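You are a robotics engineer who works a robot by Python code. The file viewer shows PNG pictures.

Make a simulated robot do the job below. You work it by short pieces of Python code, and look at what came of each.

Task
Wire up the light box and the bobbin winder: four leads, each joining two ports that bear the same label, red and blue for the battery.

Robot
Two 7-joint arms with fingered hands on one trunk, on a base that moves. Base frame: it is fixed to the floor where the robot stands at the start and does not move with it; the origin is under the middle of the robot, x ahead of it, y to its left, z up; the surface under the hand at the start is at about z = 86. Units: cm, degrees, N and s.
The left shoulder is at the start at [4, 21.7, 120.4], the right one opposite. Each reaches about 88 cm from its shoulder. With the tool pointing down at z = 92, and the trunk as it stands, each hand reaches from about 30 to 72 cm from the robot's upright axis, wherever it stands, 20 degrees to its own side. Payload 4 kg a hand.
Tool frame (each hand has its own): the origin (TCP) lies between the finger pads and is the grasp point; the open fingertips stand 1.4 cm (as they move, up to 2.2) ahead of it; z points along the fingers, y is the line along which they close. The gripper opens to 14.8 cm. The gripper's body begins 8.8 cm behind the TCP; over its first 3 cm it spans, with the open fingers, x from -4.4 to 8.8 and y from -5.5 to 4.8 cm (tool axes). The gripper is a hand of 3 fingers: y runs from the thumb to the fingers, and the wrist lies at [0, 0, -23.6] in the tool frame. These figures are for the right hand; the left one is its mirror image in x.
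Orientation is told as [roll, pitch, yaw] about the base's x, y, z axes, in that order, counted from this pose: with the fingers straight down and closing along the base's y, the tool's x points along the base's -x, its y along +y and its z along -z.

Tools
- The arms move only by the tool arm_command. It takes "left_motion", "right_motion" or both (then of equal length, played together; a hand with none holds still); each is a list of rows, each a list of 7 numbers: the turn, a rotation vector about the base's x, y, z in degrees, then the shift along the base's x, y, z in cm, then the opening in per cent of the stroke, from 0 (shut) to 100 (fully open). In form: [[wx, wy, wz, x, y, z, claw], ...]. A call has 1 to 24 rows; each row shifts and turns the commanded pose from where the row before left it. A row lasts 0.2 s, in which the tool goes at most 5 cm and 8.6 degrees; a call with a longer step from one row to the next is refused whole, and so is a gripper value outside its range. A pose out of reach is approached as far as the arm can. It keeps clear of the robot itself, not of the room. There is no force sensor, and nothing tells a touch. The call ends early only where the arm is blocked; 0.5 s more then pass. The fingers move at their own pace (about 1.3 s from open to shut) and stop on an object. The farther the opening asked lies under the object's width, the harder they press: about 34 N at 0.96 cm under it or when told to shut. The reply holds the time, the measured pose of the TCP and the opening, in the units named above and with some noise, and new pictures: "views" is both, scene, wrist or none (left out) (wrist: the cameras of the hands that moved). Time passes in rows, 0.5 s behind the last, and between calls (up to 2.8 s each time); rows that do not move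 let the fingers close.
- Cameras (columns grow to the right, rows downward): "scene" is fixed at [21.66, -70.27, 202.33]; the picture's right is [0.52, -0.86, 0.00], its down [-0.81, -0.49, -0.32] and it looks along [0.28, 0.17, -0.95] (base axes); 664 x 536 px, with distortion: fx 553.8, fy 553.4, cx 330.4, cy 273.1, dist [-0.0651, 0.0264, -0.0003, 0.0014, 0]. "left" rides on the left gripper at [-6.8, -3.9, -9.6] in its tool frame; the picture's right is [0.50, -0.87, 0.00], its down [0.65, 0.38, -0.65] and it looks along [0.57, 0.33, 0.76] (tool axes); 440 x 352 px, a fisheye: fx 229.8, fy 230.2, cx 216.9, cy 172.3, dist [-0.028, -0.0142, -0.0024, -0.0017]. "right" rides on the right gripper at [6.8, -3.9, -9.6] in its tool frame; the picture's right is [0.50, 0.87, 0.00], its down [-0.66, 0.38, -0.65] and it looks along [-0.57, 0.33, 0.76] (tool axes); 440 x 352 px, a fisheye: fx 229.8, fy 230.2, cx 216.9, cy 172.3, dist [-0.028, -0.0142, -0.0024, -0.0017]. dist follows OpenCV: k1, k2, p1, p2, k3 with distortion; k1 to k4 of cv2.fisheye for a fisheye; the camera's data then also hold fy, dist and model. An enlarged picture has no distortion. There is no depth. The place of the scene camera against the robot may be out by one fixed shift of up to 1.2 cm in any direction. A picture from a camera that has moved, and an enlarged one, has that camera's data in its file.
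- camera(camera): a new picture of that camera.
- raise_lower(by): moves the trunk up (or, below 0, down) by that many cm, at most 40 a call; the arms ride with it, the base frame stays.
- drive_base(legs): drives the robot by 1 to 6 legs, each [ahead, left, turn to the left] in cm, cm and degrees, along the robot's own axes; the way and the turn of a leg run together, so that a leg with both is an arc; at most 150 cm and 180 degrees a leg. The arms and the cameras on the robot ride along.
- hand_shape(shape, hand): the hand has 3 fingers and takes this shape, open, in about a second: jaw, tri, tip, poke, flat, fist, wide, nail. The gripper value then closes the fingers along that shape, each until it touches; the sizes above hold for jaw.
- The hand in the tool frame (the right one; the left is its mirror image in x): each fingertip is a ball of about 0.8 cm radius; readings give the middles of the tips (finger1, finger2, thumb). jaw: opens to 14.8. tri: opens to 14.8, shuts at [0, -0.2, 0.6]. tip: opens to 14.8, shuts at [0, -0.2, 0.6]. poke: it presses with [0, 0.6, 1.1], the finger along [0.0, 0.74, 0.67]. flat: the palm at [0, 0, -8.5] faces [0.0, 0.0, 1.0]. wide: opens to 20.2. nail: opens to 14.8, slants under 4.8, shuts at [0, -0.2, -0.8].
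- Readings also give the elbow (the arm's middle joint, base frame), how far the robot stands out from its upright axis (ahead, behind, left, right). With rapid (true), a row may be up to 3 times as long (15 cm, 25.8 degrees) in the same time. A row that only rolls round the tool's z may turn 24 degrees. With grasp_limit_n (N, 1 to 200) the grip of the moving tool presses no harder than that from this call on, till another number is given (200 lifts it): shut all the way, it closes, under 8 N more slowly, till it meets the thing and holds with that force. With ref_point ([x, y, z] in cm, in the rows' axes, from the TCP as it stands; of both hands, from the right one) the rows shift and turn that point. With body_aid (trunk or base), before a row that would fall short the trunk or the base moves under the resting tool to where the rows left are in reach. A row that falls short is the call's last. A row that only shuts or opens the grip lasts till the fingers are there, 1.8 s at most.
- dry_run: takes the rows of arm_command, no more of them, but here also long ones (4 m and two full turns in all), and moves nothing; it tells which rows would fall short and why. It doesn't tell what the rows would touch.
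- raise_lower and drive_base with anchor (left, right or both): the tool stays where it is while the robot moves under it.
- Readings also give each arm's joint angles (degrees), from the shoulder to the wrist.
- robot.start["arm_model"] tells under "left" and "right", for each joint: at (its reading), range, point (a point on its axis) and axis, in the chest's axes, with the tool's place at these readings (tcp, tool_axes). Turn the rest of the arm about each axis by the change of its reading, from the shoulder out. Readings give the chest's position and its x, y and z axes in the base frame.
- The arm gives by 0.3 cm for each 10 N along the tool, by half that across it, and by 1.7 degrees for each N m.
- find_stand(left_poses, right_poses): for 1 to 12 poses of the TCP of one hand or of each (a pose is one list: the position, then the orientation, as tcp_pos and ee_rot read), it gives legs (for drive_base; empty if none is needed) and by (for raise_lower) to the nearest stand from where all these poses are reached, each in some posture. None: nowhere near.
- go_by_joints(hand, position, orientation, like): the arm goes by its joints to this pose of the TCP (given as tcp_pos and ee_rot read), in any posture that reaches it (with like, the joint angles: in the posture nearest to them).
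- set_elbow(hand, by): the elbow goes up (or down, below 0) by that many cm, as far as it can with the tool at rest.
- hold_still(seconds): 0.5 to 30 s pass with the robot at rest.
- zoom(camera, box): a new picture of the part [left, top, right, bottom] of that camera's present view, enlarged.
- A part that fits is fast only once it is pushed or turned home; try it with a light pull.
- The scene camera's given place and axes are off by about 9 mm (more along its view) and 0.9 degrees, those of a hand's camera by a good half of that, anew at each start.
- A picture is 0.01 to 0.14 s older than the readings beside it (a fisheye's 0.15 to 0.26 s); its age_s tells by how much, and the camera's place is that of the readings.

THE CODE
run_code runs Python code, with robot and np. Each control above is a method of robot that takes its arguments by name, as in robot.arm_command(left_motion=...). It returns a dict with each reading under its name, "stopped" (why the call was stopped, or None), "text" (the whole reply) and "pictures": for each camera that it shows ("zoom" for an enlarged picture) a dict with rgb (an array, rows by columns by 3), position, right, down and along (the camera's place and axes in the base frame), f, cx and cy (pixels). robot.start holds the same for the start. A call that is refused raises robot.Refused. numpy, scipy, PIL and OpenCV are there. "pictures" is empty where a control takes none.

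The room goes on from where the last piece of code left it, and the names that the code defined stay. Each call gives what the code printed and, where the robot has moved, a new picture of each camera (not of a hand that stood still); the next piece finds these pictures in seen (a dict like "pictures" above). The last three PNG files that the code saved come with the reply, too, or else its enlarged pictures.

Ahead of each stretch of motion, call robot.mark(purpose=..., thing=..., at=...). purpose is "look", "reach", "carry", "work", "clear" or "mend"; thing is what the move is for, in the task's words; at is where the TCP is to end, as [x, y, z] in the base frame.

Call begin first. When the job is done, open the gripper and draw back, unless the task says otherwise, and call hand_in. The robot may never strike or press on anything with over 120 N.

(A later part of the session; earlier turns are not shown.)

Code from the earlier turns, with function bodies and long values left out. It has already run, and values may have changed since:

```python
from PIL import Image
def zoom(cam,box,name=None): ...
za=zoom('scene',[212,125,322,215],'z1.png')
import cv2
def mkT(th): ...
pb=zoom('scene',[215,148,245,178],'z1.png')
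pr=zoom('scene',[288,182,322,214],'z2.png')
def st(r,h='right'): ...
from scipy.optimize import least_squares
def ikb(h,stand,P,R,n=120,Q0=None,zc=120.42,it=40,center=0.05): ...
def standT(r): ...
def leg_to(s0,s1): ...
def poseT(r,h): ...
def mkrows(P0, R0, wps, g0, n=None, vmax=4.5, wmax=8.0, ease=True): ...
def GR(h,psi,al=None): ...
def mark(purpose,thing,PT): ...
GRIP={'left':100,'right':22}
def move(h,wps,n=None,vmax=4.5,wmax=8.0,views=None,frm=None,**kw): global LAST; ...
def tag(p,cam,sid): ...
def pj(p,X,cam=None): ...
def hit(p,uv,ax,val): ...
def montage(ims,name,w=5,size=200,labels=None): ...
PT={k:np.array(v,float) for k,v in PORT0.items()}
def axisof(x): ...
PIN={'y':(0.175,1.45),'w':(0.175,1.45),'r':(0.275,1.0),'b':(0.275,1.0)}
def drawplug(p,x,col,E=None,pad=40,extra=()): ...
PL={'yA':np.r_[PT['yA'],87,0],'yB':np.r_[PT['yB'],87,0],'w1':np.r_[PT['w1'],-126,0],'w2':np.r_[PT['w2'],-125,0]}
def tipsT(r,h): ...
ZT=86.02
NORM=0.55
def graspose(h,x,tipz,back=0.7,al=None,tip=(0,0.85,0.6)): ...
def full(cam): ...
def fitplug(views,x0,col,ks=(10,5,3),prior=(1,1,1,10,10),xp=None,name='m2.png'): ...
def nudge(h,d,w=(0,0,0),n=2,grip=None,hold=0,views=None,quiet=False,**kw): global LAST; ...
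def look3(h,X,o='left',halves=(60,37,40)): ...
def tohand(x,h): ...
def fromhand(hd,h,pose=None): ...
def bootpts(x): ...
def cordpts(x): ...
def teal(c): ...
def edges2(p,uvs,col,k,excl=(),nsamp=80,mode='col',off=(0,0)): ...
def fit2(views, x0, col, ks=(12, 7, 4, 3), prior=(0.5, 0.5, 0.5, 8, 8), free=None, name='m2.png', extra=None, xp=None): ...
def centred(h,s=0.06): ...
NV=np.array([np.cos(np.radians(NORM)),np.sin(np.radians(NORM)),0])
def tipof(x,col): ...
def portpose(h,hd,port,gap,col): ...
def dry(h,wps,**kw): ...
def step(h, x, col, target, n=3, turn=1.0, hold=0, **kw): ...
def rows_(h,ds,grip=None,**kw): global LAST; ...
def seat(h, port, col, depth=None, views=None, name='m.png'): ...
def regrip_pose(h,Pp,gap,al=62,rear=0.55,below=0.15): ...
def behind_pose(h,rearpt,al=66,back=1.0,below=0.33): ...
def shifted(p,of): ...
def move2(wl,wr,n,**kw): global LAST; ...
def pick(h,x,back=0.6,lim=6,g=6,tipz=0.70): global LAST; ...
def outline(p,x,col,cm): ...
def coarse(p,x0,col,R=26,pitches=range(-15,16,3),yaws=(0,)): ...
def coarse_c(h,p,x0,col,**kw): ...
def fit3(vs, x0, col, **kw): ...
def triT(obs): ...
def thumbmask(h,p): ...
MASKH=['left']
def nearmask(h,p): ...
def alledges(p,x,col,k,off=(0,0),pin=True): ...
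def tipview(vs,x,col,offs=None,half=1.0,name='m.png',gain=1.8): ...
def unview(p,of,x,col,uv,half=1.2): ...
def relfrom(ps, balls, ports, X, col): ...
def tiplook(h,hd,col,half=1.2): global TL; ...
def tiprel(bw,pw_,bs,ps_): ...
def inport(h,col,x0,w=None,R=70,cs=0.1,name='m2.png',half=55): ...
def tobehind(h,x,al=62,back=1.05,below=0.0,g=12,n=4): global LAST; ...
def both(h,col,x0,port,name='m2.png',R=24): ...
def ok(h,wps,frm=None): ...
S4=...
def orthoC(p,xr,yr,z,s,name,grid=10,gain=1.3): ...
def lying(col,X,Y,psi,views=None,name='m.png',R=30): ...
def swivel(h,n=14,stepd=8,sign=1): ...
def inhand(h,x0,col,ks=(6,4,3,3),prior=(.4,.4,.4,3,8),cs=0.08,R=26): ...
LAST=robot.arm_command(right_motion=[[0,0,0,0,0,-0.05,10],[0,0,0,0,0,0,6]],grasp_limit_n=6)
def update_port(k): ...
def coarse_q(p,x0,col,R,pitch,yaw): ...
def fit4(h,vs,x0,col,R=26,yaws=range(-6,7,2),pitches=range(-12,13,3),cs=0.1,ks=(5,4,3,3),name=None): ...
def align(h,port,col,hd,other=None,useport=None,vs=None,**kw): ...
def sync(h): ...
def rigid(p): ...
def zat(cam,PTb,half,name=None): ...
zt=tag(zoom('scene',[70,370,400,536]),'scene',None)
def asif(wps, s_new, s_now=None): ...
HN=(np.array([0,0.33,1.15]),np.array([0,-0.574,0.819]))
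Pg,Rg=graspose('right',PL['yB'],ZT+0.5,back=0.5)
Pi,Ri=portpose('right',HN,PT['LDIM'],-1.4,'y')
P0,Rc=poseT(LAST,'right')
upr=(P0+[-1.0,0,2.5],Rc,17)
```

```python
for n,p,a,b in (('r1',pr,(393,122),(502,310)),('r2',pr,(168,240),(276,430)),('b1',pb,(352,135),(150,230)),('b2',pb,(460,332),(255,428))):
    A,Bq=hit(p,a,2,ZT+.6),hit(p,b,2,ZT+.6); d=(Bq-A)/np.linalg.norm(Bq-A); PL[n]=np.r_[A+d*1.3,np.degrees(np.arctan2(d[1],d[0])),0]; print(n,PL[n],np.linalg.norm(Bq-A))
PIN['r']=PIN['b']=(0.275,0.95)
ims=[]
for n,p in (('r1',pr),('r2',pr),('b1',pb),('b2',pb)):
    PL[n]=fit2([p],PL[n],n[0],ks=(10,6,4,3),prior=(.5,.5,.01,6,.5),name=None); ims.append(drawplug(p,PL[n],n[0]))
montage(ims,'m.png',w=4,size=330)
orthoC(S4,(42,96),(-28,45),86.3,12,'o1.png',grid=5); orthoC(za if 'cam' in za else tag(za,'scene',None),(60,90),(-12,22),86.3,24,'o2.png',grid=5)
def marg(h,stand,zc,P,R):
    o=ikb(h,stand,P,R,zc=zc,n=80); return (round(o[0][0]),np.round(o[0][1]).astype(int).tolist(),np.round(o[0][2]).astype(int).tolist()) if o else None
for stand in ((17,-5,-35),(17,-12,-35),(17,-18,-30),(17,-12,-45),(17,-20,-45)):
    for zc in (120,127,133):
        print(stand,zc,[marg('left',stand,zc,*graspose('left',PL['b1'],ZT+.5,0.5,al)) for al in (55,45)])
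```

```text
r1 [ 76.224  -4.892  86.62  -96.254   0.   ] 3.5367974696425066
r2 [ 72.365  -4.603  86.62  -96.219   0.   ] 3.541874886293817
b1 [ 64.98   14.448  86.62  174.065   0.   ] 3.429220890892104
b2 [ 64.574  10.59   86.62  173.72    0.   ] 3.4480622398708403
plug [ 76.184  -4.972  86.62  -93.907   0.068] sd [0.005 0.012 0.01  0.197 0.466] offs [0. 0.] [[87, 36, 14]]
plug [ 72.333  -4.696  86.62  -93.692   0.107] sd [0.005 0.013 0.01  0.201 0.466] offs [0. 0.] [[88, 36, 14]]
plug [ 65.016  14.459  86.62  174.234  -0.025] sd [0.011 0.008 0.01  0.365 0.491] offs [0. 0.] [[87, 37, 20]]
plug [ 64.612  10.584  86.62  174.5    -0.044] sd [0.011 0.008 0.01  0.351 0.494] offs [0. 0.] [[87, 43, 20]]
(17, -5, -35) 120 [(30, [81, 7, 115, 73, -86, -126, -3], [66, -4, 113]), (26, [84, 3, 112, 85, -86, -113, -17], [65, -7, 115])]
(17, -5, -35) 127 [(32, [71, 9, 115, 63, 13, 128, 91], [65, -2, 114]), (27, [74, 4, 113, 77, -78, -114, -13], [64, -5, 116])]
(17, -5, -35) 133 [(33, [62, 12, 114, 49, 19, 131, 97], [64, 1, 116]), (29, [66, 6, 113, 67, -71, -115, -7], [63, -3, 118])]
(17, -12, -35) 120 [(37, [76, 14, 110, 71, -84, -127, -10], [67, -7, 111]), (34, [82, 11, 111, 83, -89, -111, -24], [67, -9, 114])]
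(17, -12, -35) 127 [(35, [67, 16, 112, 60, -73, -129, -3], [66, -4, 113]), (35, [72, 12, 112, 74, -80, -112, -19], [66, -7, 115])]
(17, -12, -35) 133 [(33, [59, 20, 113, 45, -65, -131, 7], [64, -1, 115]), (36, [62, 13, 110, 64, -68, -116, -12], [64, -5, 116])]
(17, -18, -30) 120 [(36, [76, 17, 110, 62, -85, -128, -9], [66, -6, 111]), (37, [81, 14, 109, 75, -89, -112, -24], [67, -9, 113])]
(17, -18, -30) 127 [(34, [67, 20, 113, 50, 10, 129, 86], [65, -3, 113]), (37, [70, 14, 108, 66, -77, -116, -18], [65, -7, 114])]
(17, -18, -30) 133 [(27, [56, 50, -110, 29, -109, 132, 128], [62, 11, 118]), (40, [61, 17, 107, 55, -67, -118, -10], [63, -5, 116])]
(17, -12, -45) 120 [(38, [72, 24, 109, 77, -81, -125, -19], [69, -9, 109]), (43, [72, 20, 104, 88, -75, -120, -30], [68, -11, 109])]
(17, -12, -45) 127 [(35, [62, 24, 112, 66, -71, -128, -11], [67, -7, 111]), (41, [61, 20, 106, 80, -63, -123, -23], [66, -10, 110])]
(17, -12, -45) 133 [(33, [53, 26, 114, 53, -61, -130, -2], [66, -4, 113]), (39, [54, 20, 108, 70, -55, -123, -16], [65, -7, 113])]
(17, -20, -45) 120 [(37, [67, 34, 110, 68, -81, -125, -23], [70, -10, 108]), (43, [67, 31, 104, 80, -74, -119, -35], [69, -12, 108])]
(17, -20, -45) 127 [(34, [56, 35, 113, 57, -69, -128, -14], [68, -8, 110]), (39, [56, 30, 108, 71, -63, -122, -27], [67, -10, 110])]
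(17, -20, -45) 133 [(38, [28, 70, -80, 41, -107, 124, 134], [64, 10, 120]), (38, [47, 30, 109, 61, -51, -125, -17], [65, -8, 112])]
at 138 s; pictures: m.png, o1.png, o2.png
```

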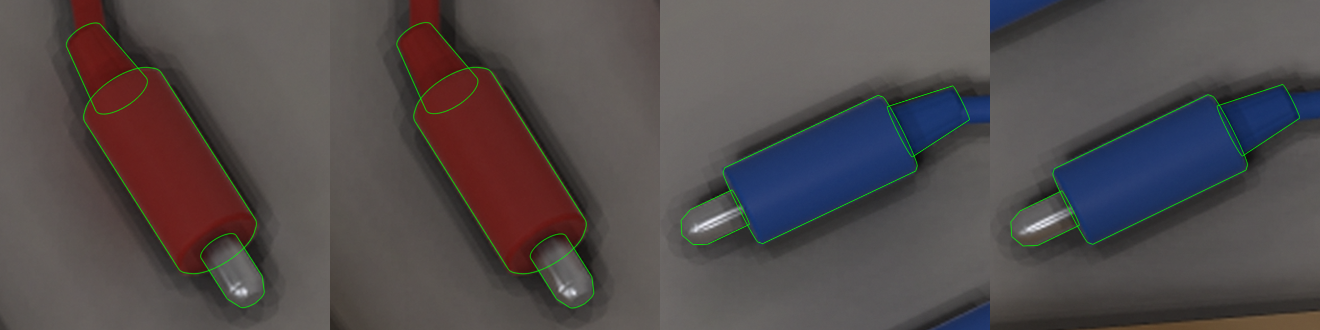

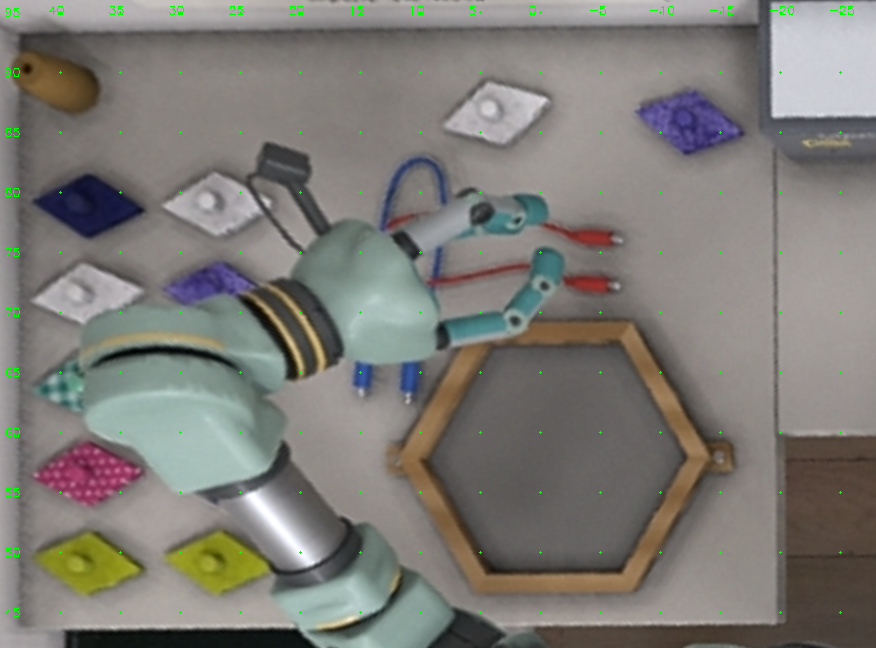

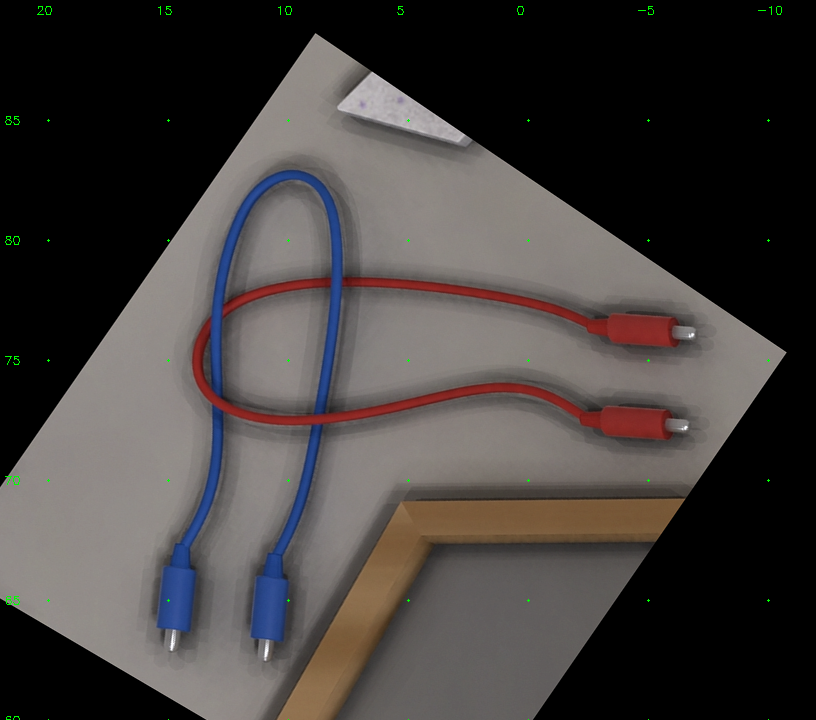

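```python
S_R=(18,-33,5)
job=asif([(Pg+[0.5,-3,12],Rg,17)],S_R)
w_=[upr,((74,-76,98),GR('right',15),17),job[0]]
if dry('right',w_):
    mark('clear','white lead',job[0][0]); move('right',w_)
    mark('reach','yellow lead',Pg)
    lg=leg_to(standT(LAST),S_R); LAST=robot.drive_base(legs=[lg]); st(LAST); st(LAST,'left'); print(standT(LAST))
```

```text
12 every row is in reach
t 141.2 stopped None right tcp [24.72, -106.04, 99.54] T [ 65.105 -87.274  99.54 ] rot [-55.1, 0.0, 141.6] w 2.66
   tips [[1.78, 1.12, 0.63], [-1.81, 0.99, 0.61], [-0.01, -1.99, 0.58]] q [112.3, 54.9, -139.0, 93.4, -27.1, 62.4, -121.6] elbow [  35.382 -107.637  126.81 ]
   err [-0.047 -0.042 -0.02 ] [ 0.097 -0.025 -0.25 ]
t 143.7 stopped None right tcp [41.76, -72.37, 99.62] T [ 67.241 -49.599  99.62 ] rot [-55.3, 0.0, 166.3] w 2.66
   tips [[1.78, 1.12, 0.63], [-1.81, 0.99, 0.61], [-0.01, -1.99, 0.58]] q [112.3, 54.9, -139.0, 93.4, -27.0, 62.4, -121.5] elbow [ 48.675 -80.615 126.75 ]
t 143.7 stopped None left tcp [46.86, 6.96, 105.63] T [ 40.154  25.138 105.63 ] rot [-50.0, -0.2, 43.9] w 2.54
   tips [[-1.72, 0.95, 0.63], [1.83, 1.02, 0.54], [-0.09, -1.98, 0.58]] q [154.6, 128.0, -103.9, 107.5, 144.3, -125.3, -172.3] elbow [  8.186  18.33  102.09 ]
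[ 17.696 -32.962   6.   ]
at 144 s; pictures: scene, right, left
```

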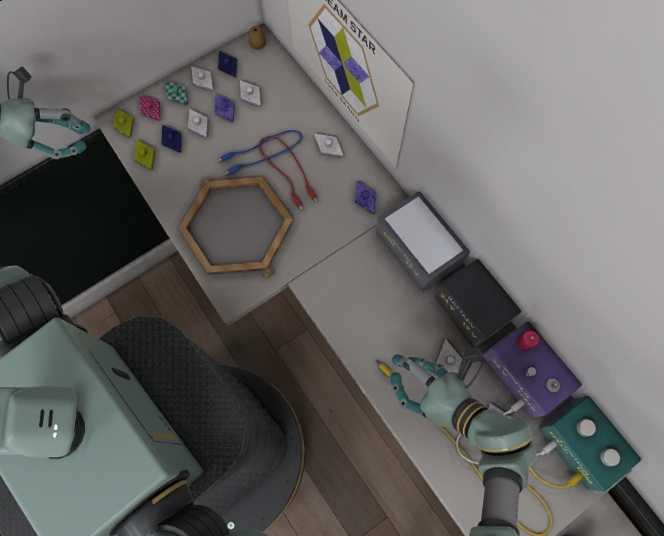

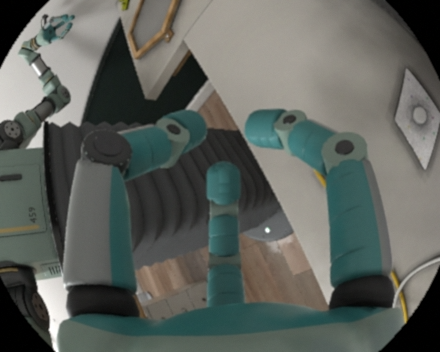

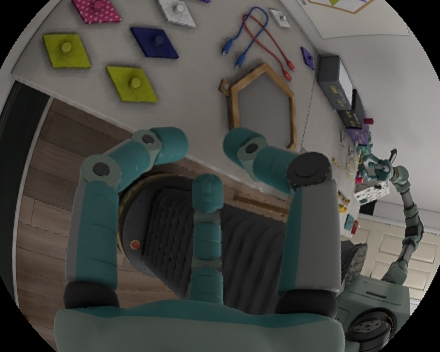

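```python
def pregrasp(h,x0,col,via=(),n=None,g=17):
    P,R=graspose(h,x0,ZT+2.3,back=0.5); w_=list(via)+[(P+[0,0,2.5]-axisof(x0)*0.8,R,g),(P,R,g)]
    if not dry(h,w_): return None
    move(h,w_,n=n); MASKH[0]=h; a=zat(h,x0[:3],62)
    y,_=coarse(a,x0,col,R=30,pitches=(0,),yaws=(-2,0,2)); y[:3]=hit(a,pj(a,y[:3])[0],2,ZT+0.6)
    x=fit2([a],y,col,ks=(6,4,3),prior=(.5,.5,.12,3,.5),name='m.png'); print('tips-plug',((tipsT(LAST,h)-x[:3])@mkT(x[3])).round(2).tolist()); return x
def touchdown(h,x,back=0.5,tipz=0.42,g=15):
    global LAST
    P,R=graspose(h,x,x[2]-0.6+tipz,back=back,tip=(0,0.8,0.6)); P0,Rc=poseT(LAST,h)
    rows=mkrows(P0,Rc,[(P+[0,0,0.8],R,GRIP[h]),(P,R,g)],GRIP[h],n=4)
    LAST=robot.arm_command(**{h+'_motion':rows}); GRIP[h]=g; st(LAST,h); print('aim',P); print(tipsT(LAST,h))
    t=np.array(LAST[h+'_fingertips']); dfl=(0.8+g*0.074)/2-t[:2,1]; print('give of the low tips',dfl); return dfl
def pinch(h,x,col,down=0.05,lim=6,g=6):
    global LAST
    LAST=robot.arm_command(**{h+'_motion':[[0,0,0,0,0,-down,10],[0,0,0,0,0,0,g]]},grasp_limit_n=lim); GRIP[h]=g; st(LAST,h)
    return inhand(h,x+[0,0,0.15,0,0],col)
GRIP['right']=17
x=pregrasp('right',PL['yB'],'y',n=6)
```

```text
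4 every row is in reach
t 145.3 stopped None right tcp [41.8, -70.02, 89.6] T [ 66.336 -47.429  89.6  ] rot [-54.9, 0.1, 165.6] w 2.66
   tips [[1.78, 1.12, 0.63], [-1.81, 0.99, 0.61], [-0.01, -1.99, 0.58]] q [89.4, 54.9, -122.4, 91.0, -34.6, 53.9, -118.6] elbow [ 50.008 -80.044 118.69 ]
   err [-0.125 -0.062  0.24 ] [-0.083 -0.115  0.05 ]
coarse 182 [ 66.407 -46.888  86.598  99.15    0.004] 2 0
plug [ 66.376 -46.863  86.516  99.411  -0.147] sd [0.053 0.043 0.086 0.458 0.492] offs [0. 0.] [[48, 35, 15]]
tips-plug [[-0.69, -1.65, 1.81], [-0.62, 1.94, 1.92], [1.07, 0.14, 4.38]]
at 145 s; pictures: scene, right, m.png
```

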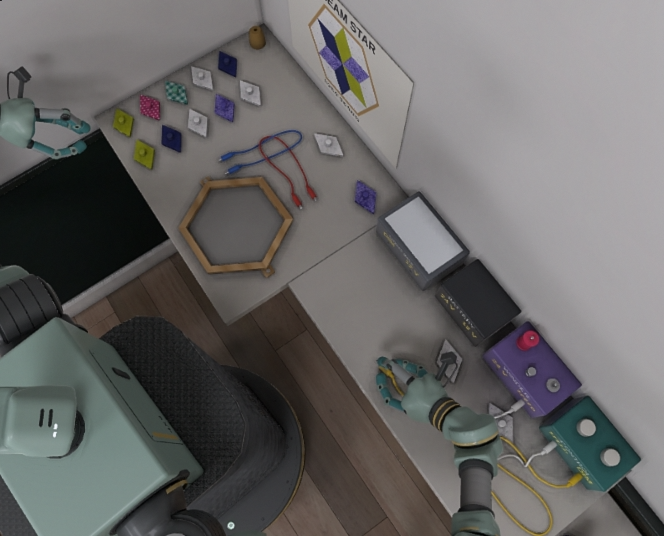

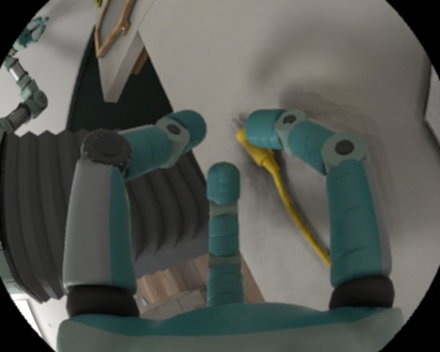

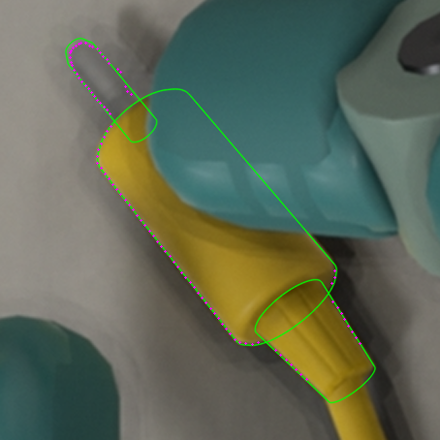

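```python
dfl=touchdown('right',x)
if dfl.mean()>0.12:
    x=pinch('right',x,'y',down=float(np.clip(0.3-dfl.mean(),0,0.2)))
```

```text
t 146.6 stopped None right tcp [42.11, -69.98, 87.56] T [ 66.604 -47.268  87.56 ] rot [-54.9, 0.2, 165.5] w 2.07
   tips [[1.29, 0.44, 0.38], [-1.24, 0.51, 0.39], [0.01, -1.76, 0.6]] q [85.7, 53.6, -120.9, 88.1, -34.0, 53.8, -121.1] elbow [ 50.389 -79.267 116.77 ]
aim [ 66.463 -47.389  87.335]
[[ 67.871 -47.007  86.986]
 [ 65.378 -47.439  86.914]
 [ 66.373 -45.783  88.655]]
give of the low tips [0.515 0.445]
t 152.4 stopped None right tcp [42.08, -70.02, 87.34] T [ 66.593 -47.317  87.34 ] rot [-54.8, 0.2, 165.5] w 1.73
   tips [[1.19, 0.28, 0.27], [-1.27, 0.36, 0.27], [-0.04, -1.07, 0.31]] q [85.6, 53.6, -121.0, 88.1, -34.1, 53.7, -121.1] elbow [ 50.389 -79.267 116.77 ]
coarse 130 [ 66.515 -46.709  86.647  99.411  -0.147] 2 -14
plug [ 66.471 -46.668  86.593 100.292  -0.889] sd [0.056 0.041 0.081 0.645 1.076] offs [ 0. -0.] [[27, 24, 16]]
tips-plug (fwd,left,up) [[-0.63, -1.2, 0.37], [-0.62, 1.26, 0.29], [0.21, 0.02, 1.44]]
inhand (array([-0.021,  0.23 ,  0.97 ]), array([-0.021, -0.564,  0.826]))
at 153 s; pictures: scene, right, m.png
```

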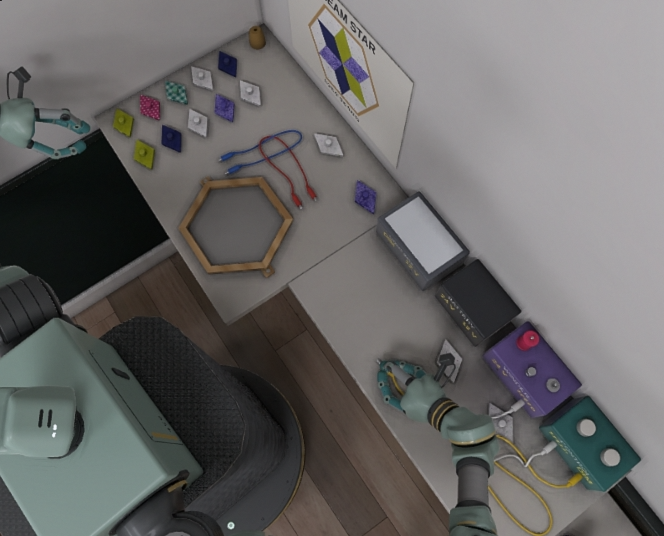

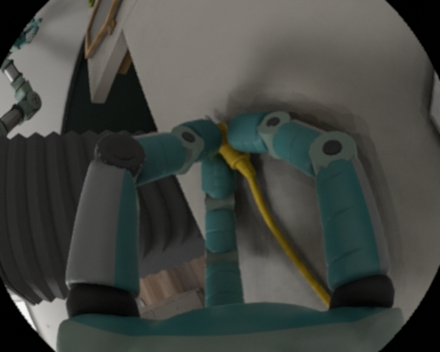

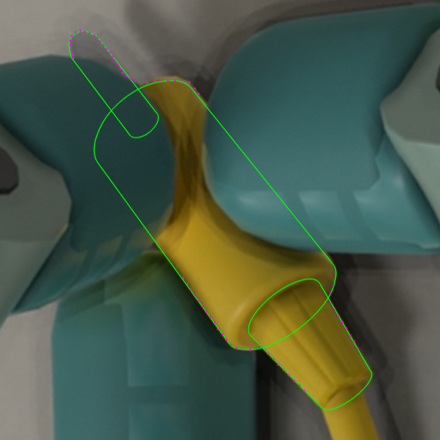

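```python
HD=tohand(x,'right'); P0,Rc=poseT(LAST,'right')
P2,R2_=portpose('right',HD,PT['LDIM'],1.2,'y'); mark('carry','yellow lead',P2)
move('right',[(P0+[0,0,1.5],Rc,6),(P0+[-0.3,2.5,4],Rc,6)],n=4)
x=inhand('right',fromhand(HD,'right'),'y',R=36)
```

```text
t 153.9 stopped None right tcp [42.76, -67.65, 91.15] T [ 66.267 -44.873  91.15 ] rot [-54.8, 0.1, 165.6] w 1.75
   tips [[1.21, 0.41, 0.36], [-1.15, 0.47, 0.4], [-0.04, -1.07, 0.31]] q [91.2, 53.7, -121.5, 94.3, -35.7, 50.5, -112.6] elbow [ 50.706 -79.27  119.12 ]
   err [-0.026 -0.056 -0.19 ] [-0.016  0.099  0.1  ]
coarse 148 [ 66.161 -44.275  90.363 100.393  -0.887] 4 2
plug [ 66.179 -44.296  90.355 101.055  -1.392] sd [0.053 0.041 0.078 0.623 1.035] offs [-0.  0.] [[33, 23, 16]]
tips-plug (fwd,left,up) [[-0.56, -1.19, 0.25], [-0.49, 1.17, 0.18], [0.29, 0.04, 1.49]]
inhand (array([0.004, 0.313, 0.935]), array([-0.032, -0.556,  0.83 ]))
at 154 s; pictures: scene, right, m.png
```

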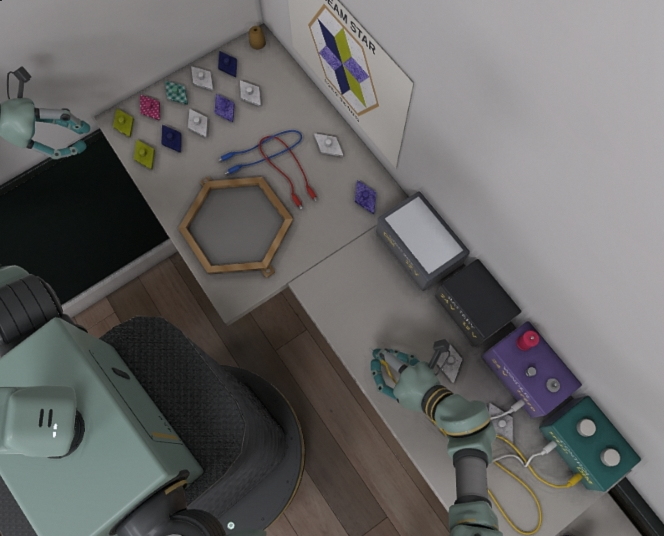

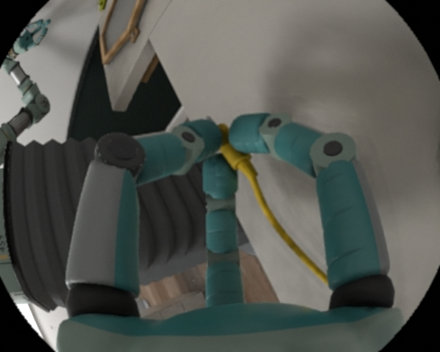

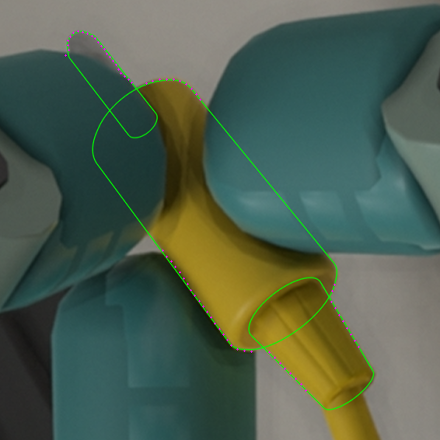

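```python
HD=tohand(x,'right'); P2,R2_=portpose('right',HD,PT['LDIM'],1.2,'y')
wps=[((65,-33,92.5),GR('right',88),6),((65.5,-23.5,92.5),GR('right',55),6),((71,-24,92),GR('right',18),6),(P2+[-2.2,0,0.6],R2_,6),(P2,R2_,6)]
if dry('right',wps,vmax=3.0,wmax=7.0):
    move('right',wps,vmax=3.0,wmax=7.0)
    x,Pp,rel,vs=align('right','LDIM','y',HD,R=36)
```

```text
19 every row is in reach
t 160.5 stopped None right tcp [61.25, -54.4, 89.76] T [ 77.906 -25.329  89.76 ] rot [-56.3, -0.2, 65.2] w 1.75
   tips [[1.21, 0.41, 0.36], [-1.15, 0.47, 0.4], [-0.04, -1.07, 0.31]] q [86.0, 3.2, -118.2, 95.9, 59.3, -101.9, -28.1] elbow [ 60.133 -49.965 116.42 ]
   err [-0.259 -0.062 -0.058] [ 0.178 -0.115  0.107]
joint [122.0, 112.0] [ 78.522 -25.378  88.999  -1.344   9.117]
plug [ 78.535 -25.363  88.963   0.358   4.372] sd [0.058 0.049 0.077 0.67  1.687] offs [-0.    -0.    -0.02   0.007] [[32, 15, 16], [13, 32, 19]]
  view right port [ 82.664 -25.14   88.971] score 0.65 used
  view scene port [ 82.664 -25.226  89.052] score 0.53 used
port [ 82.77  -25.069  88.875] tip [ 81.224 -25.346  89.169] port-tip (ahead,left,up) [ 1.548  0.263 -0.294] yaw err -0.2 pitch 4.4
inhand (array([0.024, 0.313, 0.965]), array([-0.027, -0.616,  0.787])) tips-plug [[-0.59, -1.17, 0.25], [-0.53, 1.19, 0.19], [0.22, 0.05, 1.51]]
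at 161 s; pictures: scene, right, m.png, m2.png
```

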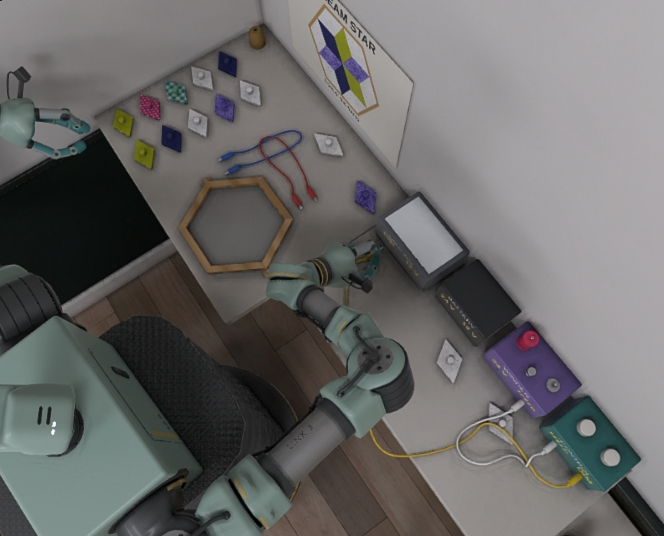

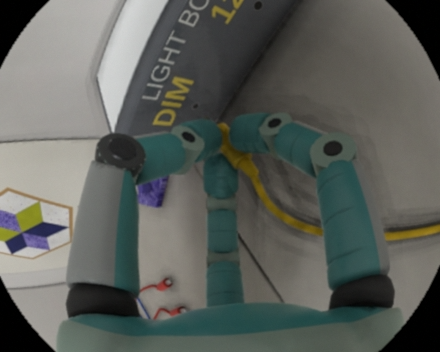

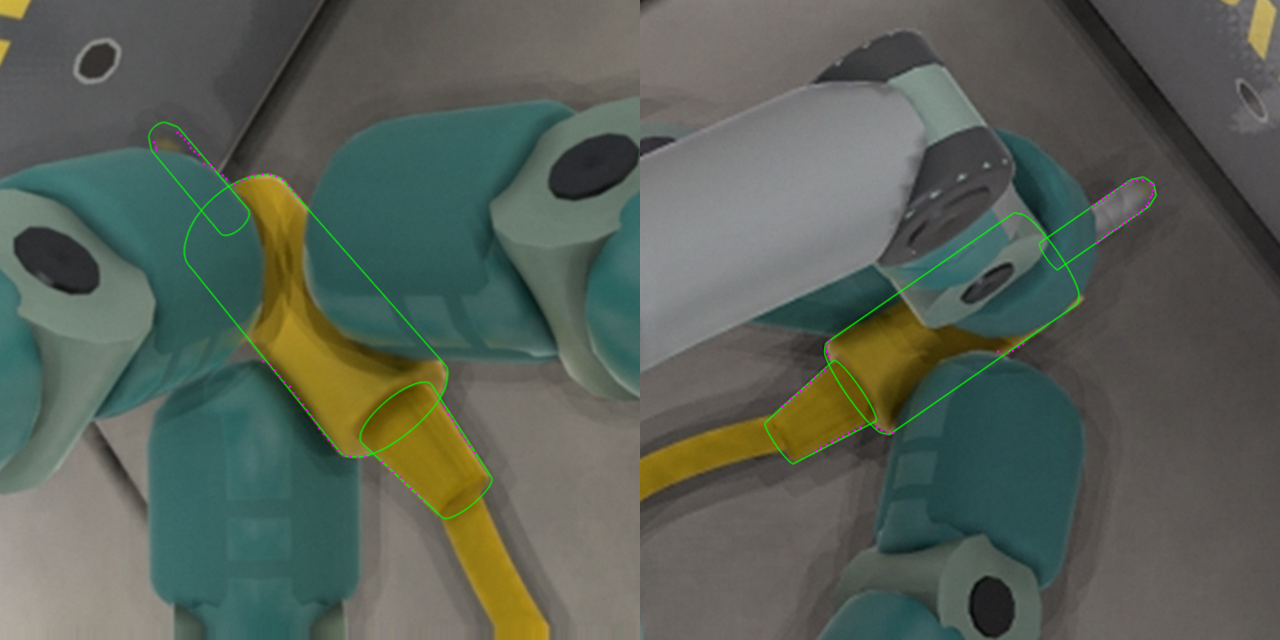

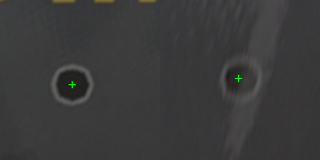

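```python
HD=tohand(x,'right'); mark('work','yellow lead',poseT(LAST,'right')[0]+NV*2.6)
step('right',x,'y',Pp-NV*0.35,n=3)
x=tiplook('right',HD,'y')
lv=zat('left',tipof(x,'y'),36); u=pj(lv,tipof(x,'y'))[0]
Image.fromarray(cv2.resize(cv2.getRectSubPix(np.clip(lv['rgb']*2.0,0,255).astype(np.uint8),(150,150),(float(u[0]),float(u[1]))),(600,600),interpolation=cv2.INTER_CUBIC)).save('m2.png')
```

```text
t 162.0 stopped None right tcp [62.59, -54.54, 89.85] T [ 79.19  -24.921  89.85 ] rot [-52.1, -0.2, 65.7] w 1.75
   tips [[1.21, 0.41, 0.36], [-1.15, 0.47, 0.4], [-0.04, -1.07, 0.31]] q [87.1, 3.7, -116.5, 92.5, 61.1, -94.9, -35.5] elbow [ 60.356 -50.227 117.12 ]
   asked [ 1.25   0.264 -0.043] went [1.284 0.408 0.09 ] turn [0.07  4.199 0.514]
px/cm 250.11400386918686 scale 2.727272727272727
px/cm 251.62396819895926 scale 4.477611940298507
at 163 s; pictures: scene, right, m.png, m2.png
```

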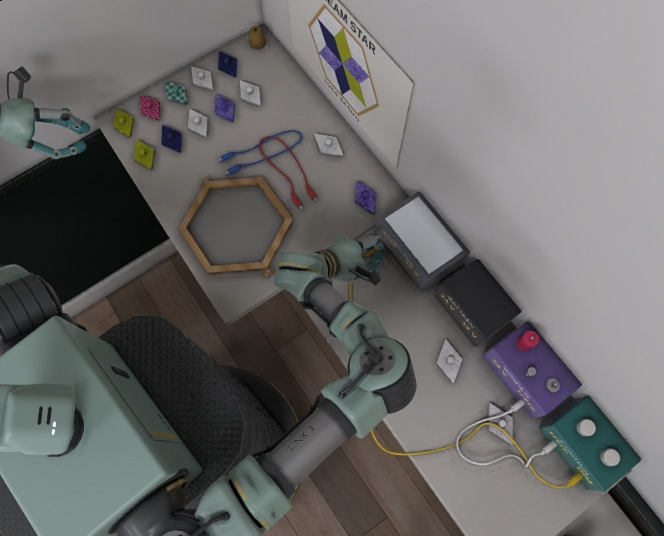

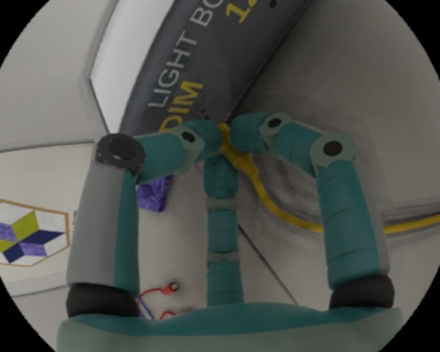

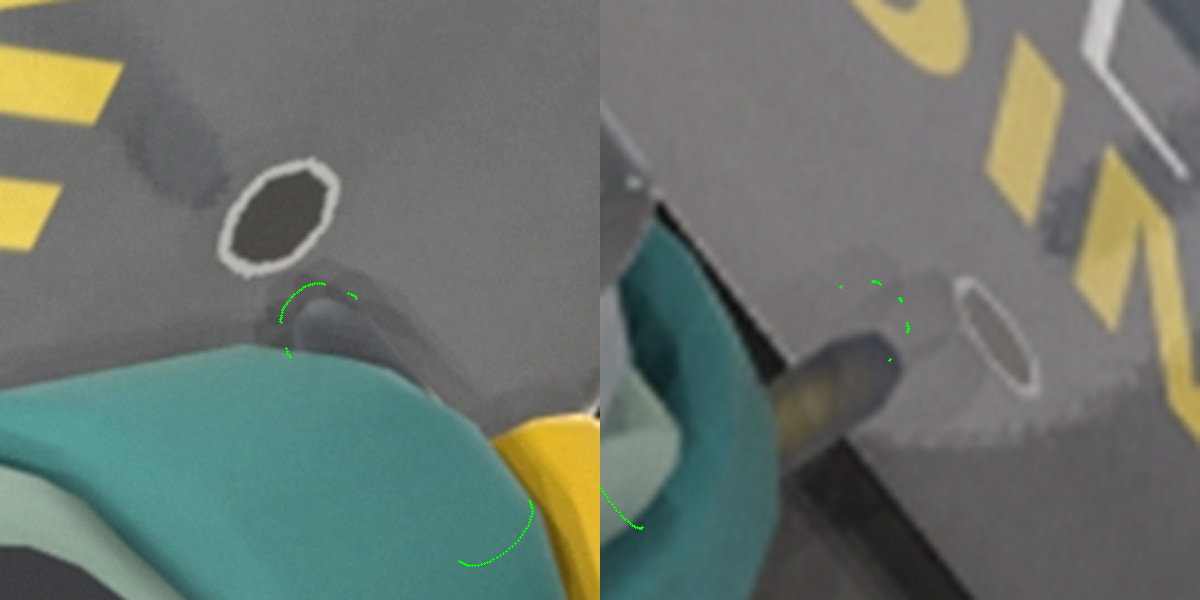

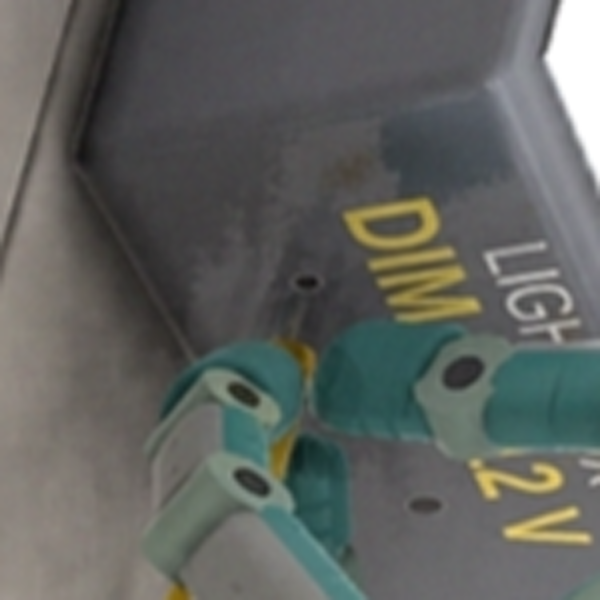

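```python
rel=tiprel((338,343),(280,217),(260,375),(397,337))
def mirrorrel(b,m,pt):
    w,s,x,col=TL; z=np.zeros(2); U=[unview(w,z,x,col,u) for u in (b,m,pt)]
    Pp_=hit(w,U[2],0,tipof(x,col)[0]+0.35)
    def f(v): Bc=Pp_-mkT(NORM)@v; M=Bc+2*v[0]*NV; return np.r_[pj(w,Bc)[0]-U[0],pj(w,M)[0]-U[1]]
    o=least_squares(f,np.array([0.5,0,0.])); print('by mirror',o.x-[PIN[col][0],0,0],'resid px',o.fun); return o.x-[PIN[col][0],0,0]
mirrorrel((338,343),(182,162),(280,217))
```

```text
port-tip [ 0.346 -0.204  0.07 ] resid [-0.     0.002  0.002  0.001]
by mirror [ 0.415 -0.169 -0.013] resid px [-0.633  0.525  0.655 -0.543]
at 163 s; pictures: none, as the robot has not moved
```

```python
rows_('right',[(0.05,-0.19,0.03),(0.15,0,0),(0.3,0,0),(0.4,0,0),(0.4,0,0)])
x0=fromhand(HD,'right'); x0[:3]+=[-0.1,0,-0.1]
x=inport('right','y',x0,R=40)
vs=seat('right','LDIM','y',depth=0.5)
```

```text
t 166.5 stopped None right tcp [63.79, -55.21, 89.83] T [ 80.558 -25.054  89.83 ] rot [-51.9, -0.1, 65.4] w 1.77
   tips [[1.25, 0.59, 0.38], [-1.29, 0.54, 0.38], [-0.04, -1.07, 0.31]] q [86.9, 3.7, -116.3, 89.6, 60.5, -92.2, -38.3] elbow [ 60.624 -49.816 116.75 ]
   asked [ 1.3  -0.19  0.03] went [ 1.367 -0.147 -0.02 ] turn [-0.097  0.201 -0.299]
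coarse 138 [ 81.041 -25.071  88.906   0.55    1.   ] -2 0
plug [ 81.017 -25.089  88.94    0.1     0.685] sd [0.044 0.043 0.071 0.723 1.28 ] offs [ 0. -0.] [[36, 17, 17]]
tips-plug [[-0.56, -1.21, 0.19], [-0.46, 1.33, 0.23], [0.45, 0.05, 1.54]]
at 167 s; pictures: scene, right, m2.png, m.png
```

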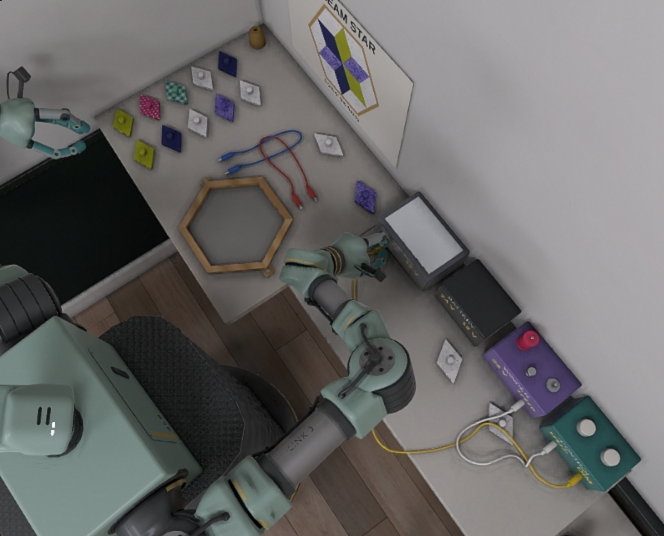

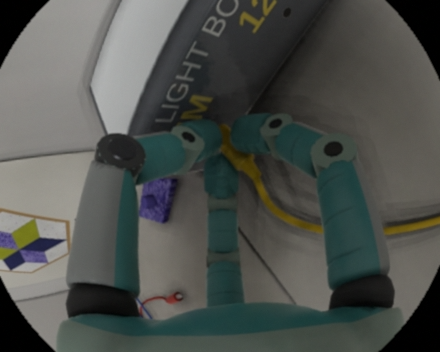

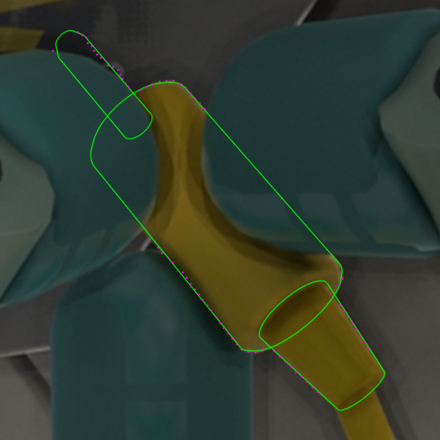

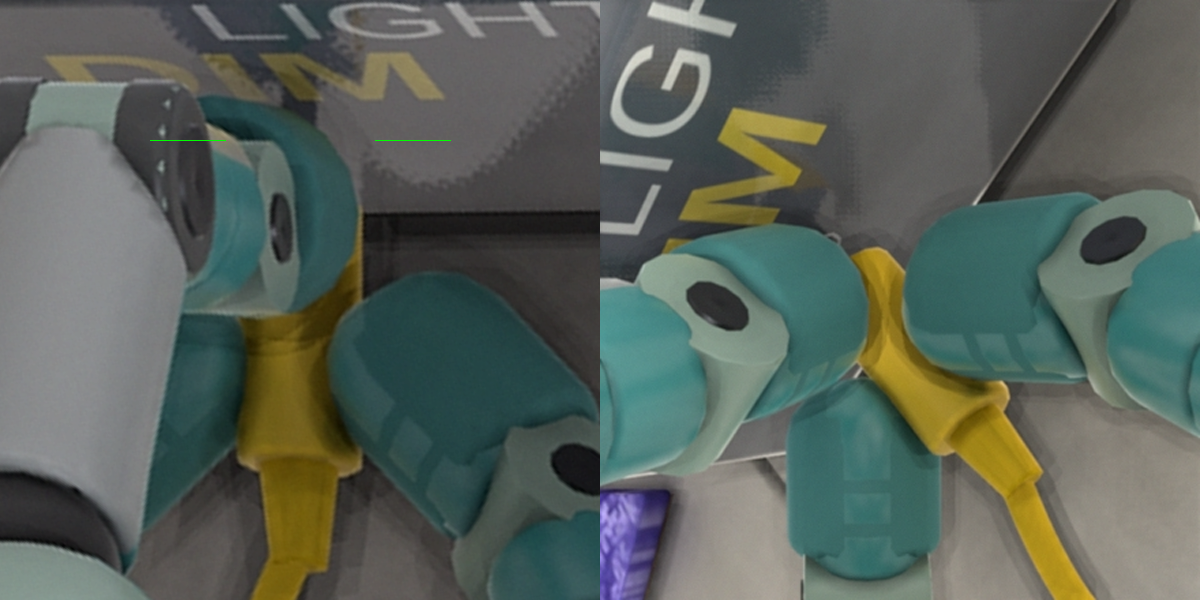

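```python
tobehind('right',np.r_[x[:3],NORM,0],g=13,below=0.1)
x=both('right','y',x,'LDIM')
```

```text
t 170.9 stopped None right tcp [61.97, -54.49, 89.63] T [ 78.602 -25.123  89.63 ] rot [-61.9, 0.0, 66.8] w 1.91
   tips [[1.56, 0.94, 0.6], [-1.49, 0.89, 0.6], [-0.07, -1.77, 0.61]] q [83.6, 3.1, -119.6, 95.5, 52.8, -104.7, -25.7] elbow [ 59.909 -49.452 115.   ]
aim [ 78.422 -25.114  89.652]
coarse 174 [ 81.08  -25.125  88.979   0.55    5.   ] -2 -4
plug [ 81.06  -25.156  88.975   0.348   3.893] sd [0.084 0.054 0.084 0.728 1.381] offs [ 0. -0.] [[61, 13, 10]]
tips-plug [[-2.38, -1.5, -0.46], [-2.34, 1.55, -0.41], [-1.09, 0.12, 1.93]]
at 171 s; pictures: scene, right, m2.png, m.png
```

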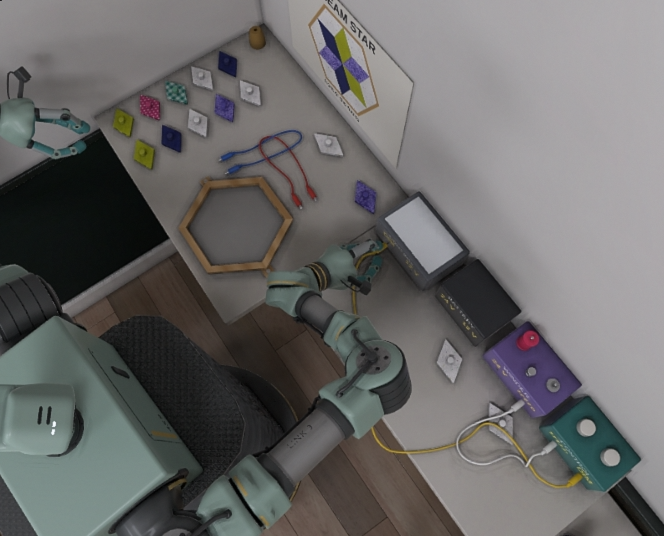

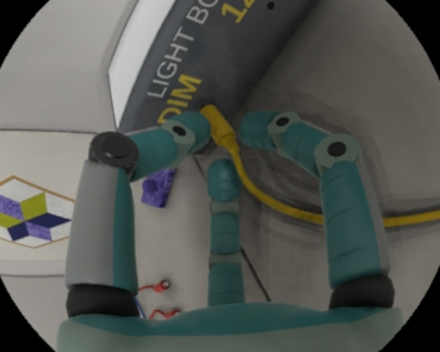

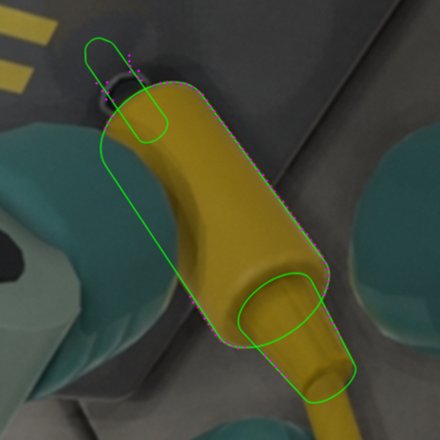

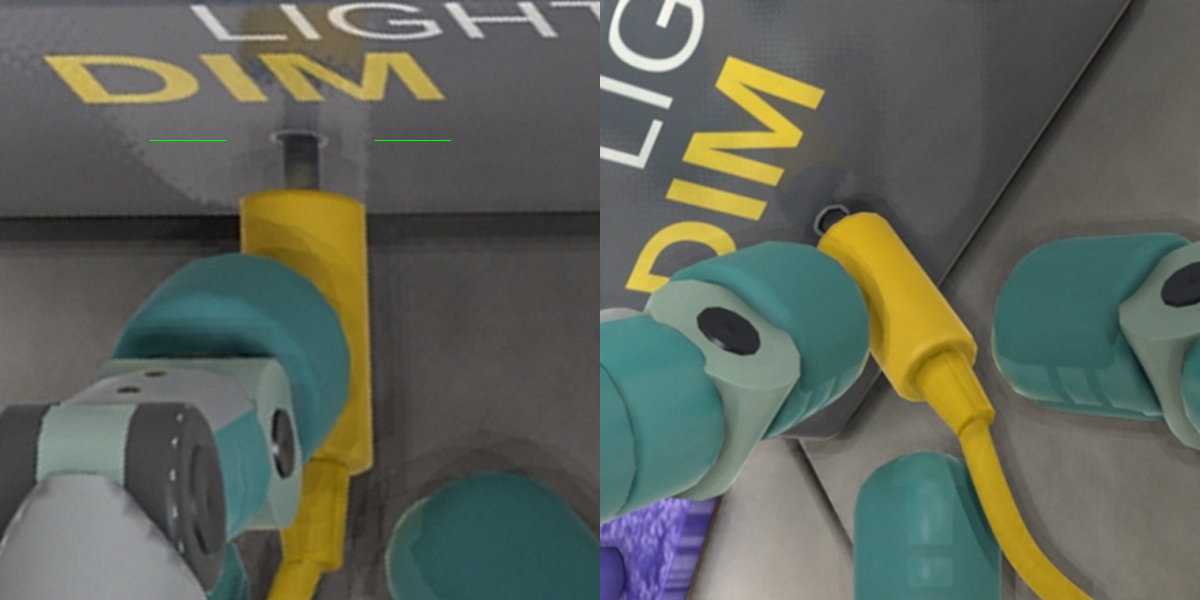

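```python
mark('work','yellow lead',poseT(LAST,'right')[0]+NV*1.2)
rows_('right',[(0.1,0,0,10),(0,0,0,5),(0.2,0.02,0.2,5),(0.35,0,0.07,5),(0.45,0,0,5),(0.5,0,0,5),(0.4,0,0,5)],grasp_limit_n=9)
vs=seat('right','LDIM','y',depth=0.3)
```

```text
t 173.4 stopped None right tcp [63.0, -54.94, 89.86] T [ 79.726 -25.123  89.86 ] rot [-61.6, 0.1, 67.1] w 0.87
   tips [[0.92, 0.55, 0.5], [-0.89, 0.49, 0.54], [0.02, -0.57, 0.2]] q [84.2, 2.9, -119.6, 92.5, 51.7, -100.3, -29.2] elbow [ 59.878 -49.607 115.17 ]
   asked [2.   0.02 0.27] went [ 1.124 -0.011  0.23 ] turn [-0.103  0.299  0.3  ]
at 173 s; pictures: scene, right, m.png
```

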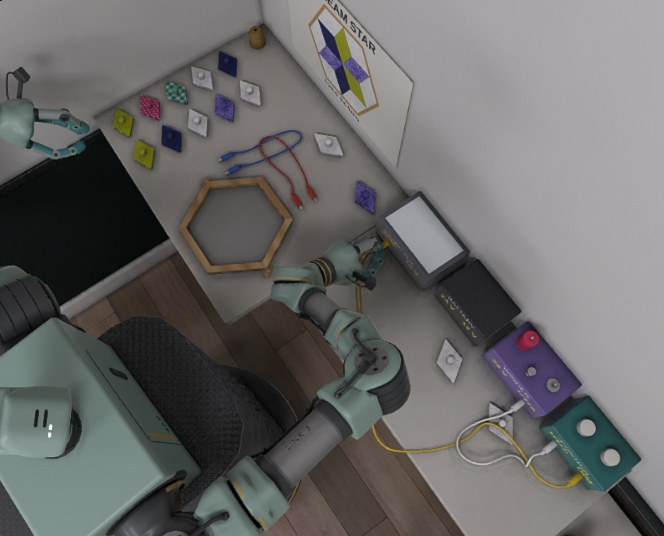

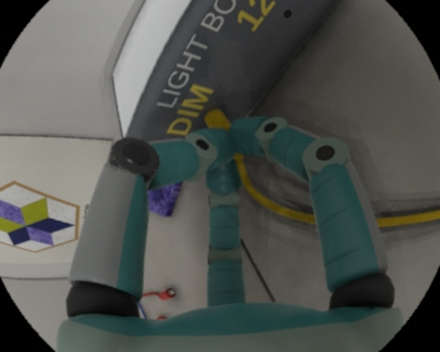

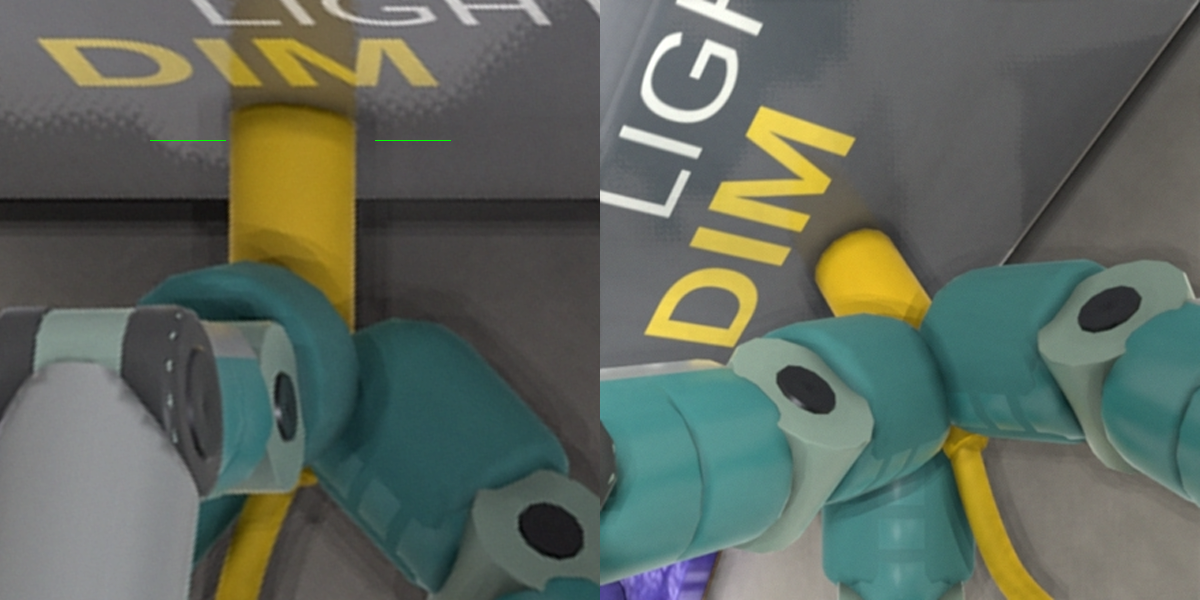

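```python
import inspect
P0,R0=poseT(LAST,'right')[:2]
print(P0)
mark('work','yellow lead: light pull at the light box DIM port',P0-NV*1.5)
rows_('right',[(-0.55,0,0),(-0.55,0,0),(-0.25,0,0),(-0.15,0,0),(0,0,0.05,17)])
seat('right','LDIM','y',depth=0)
```

```text
[ 79.726 -25.123  89.86 ]
t 174.9 stopped None right tcp [62.25, -54.72, 89.93] T [ 78.951 -25.222  89.93 ] rot [-62.0, 0.1, 66.9] w 2.61
   tips [[1.73, 1.0, 0.68], [-1.86, 1.09, 0.62], [0.02, -2.05, 0.56]] q [85.0, 2.9, -120.3, 95.3, 53.4, -103.4, -26.2] elbow [ 60.288 -49.57  115.54 ]
   asked [-1.5   0.    0.05] went [-0.776 -0.091  0.07 ] turn [ 0.004 -0.4   -0.199]
at 175 s; pictures: scene, right, m.png
```

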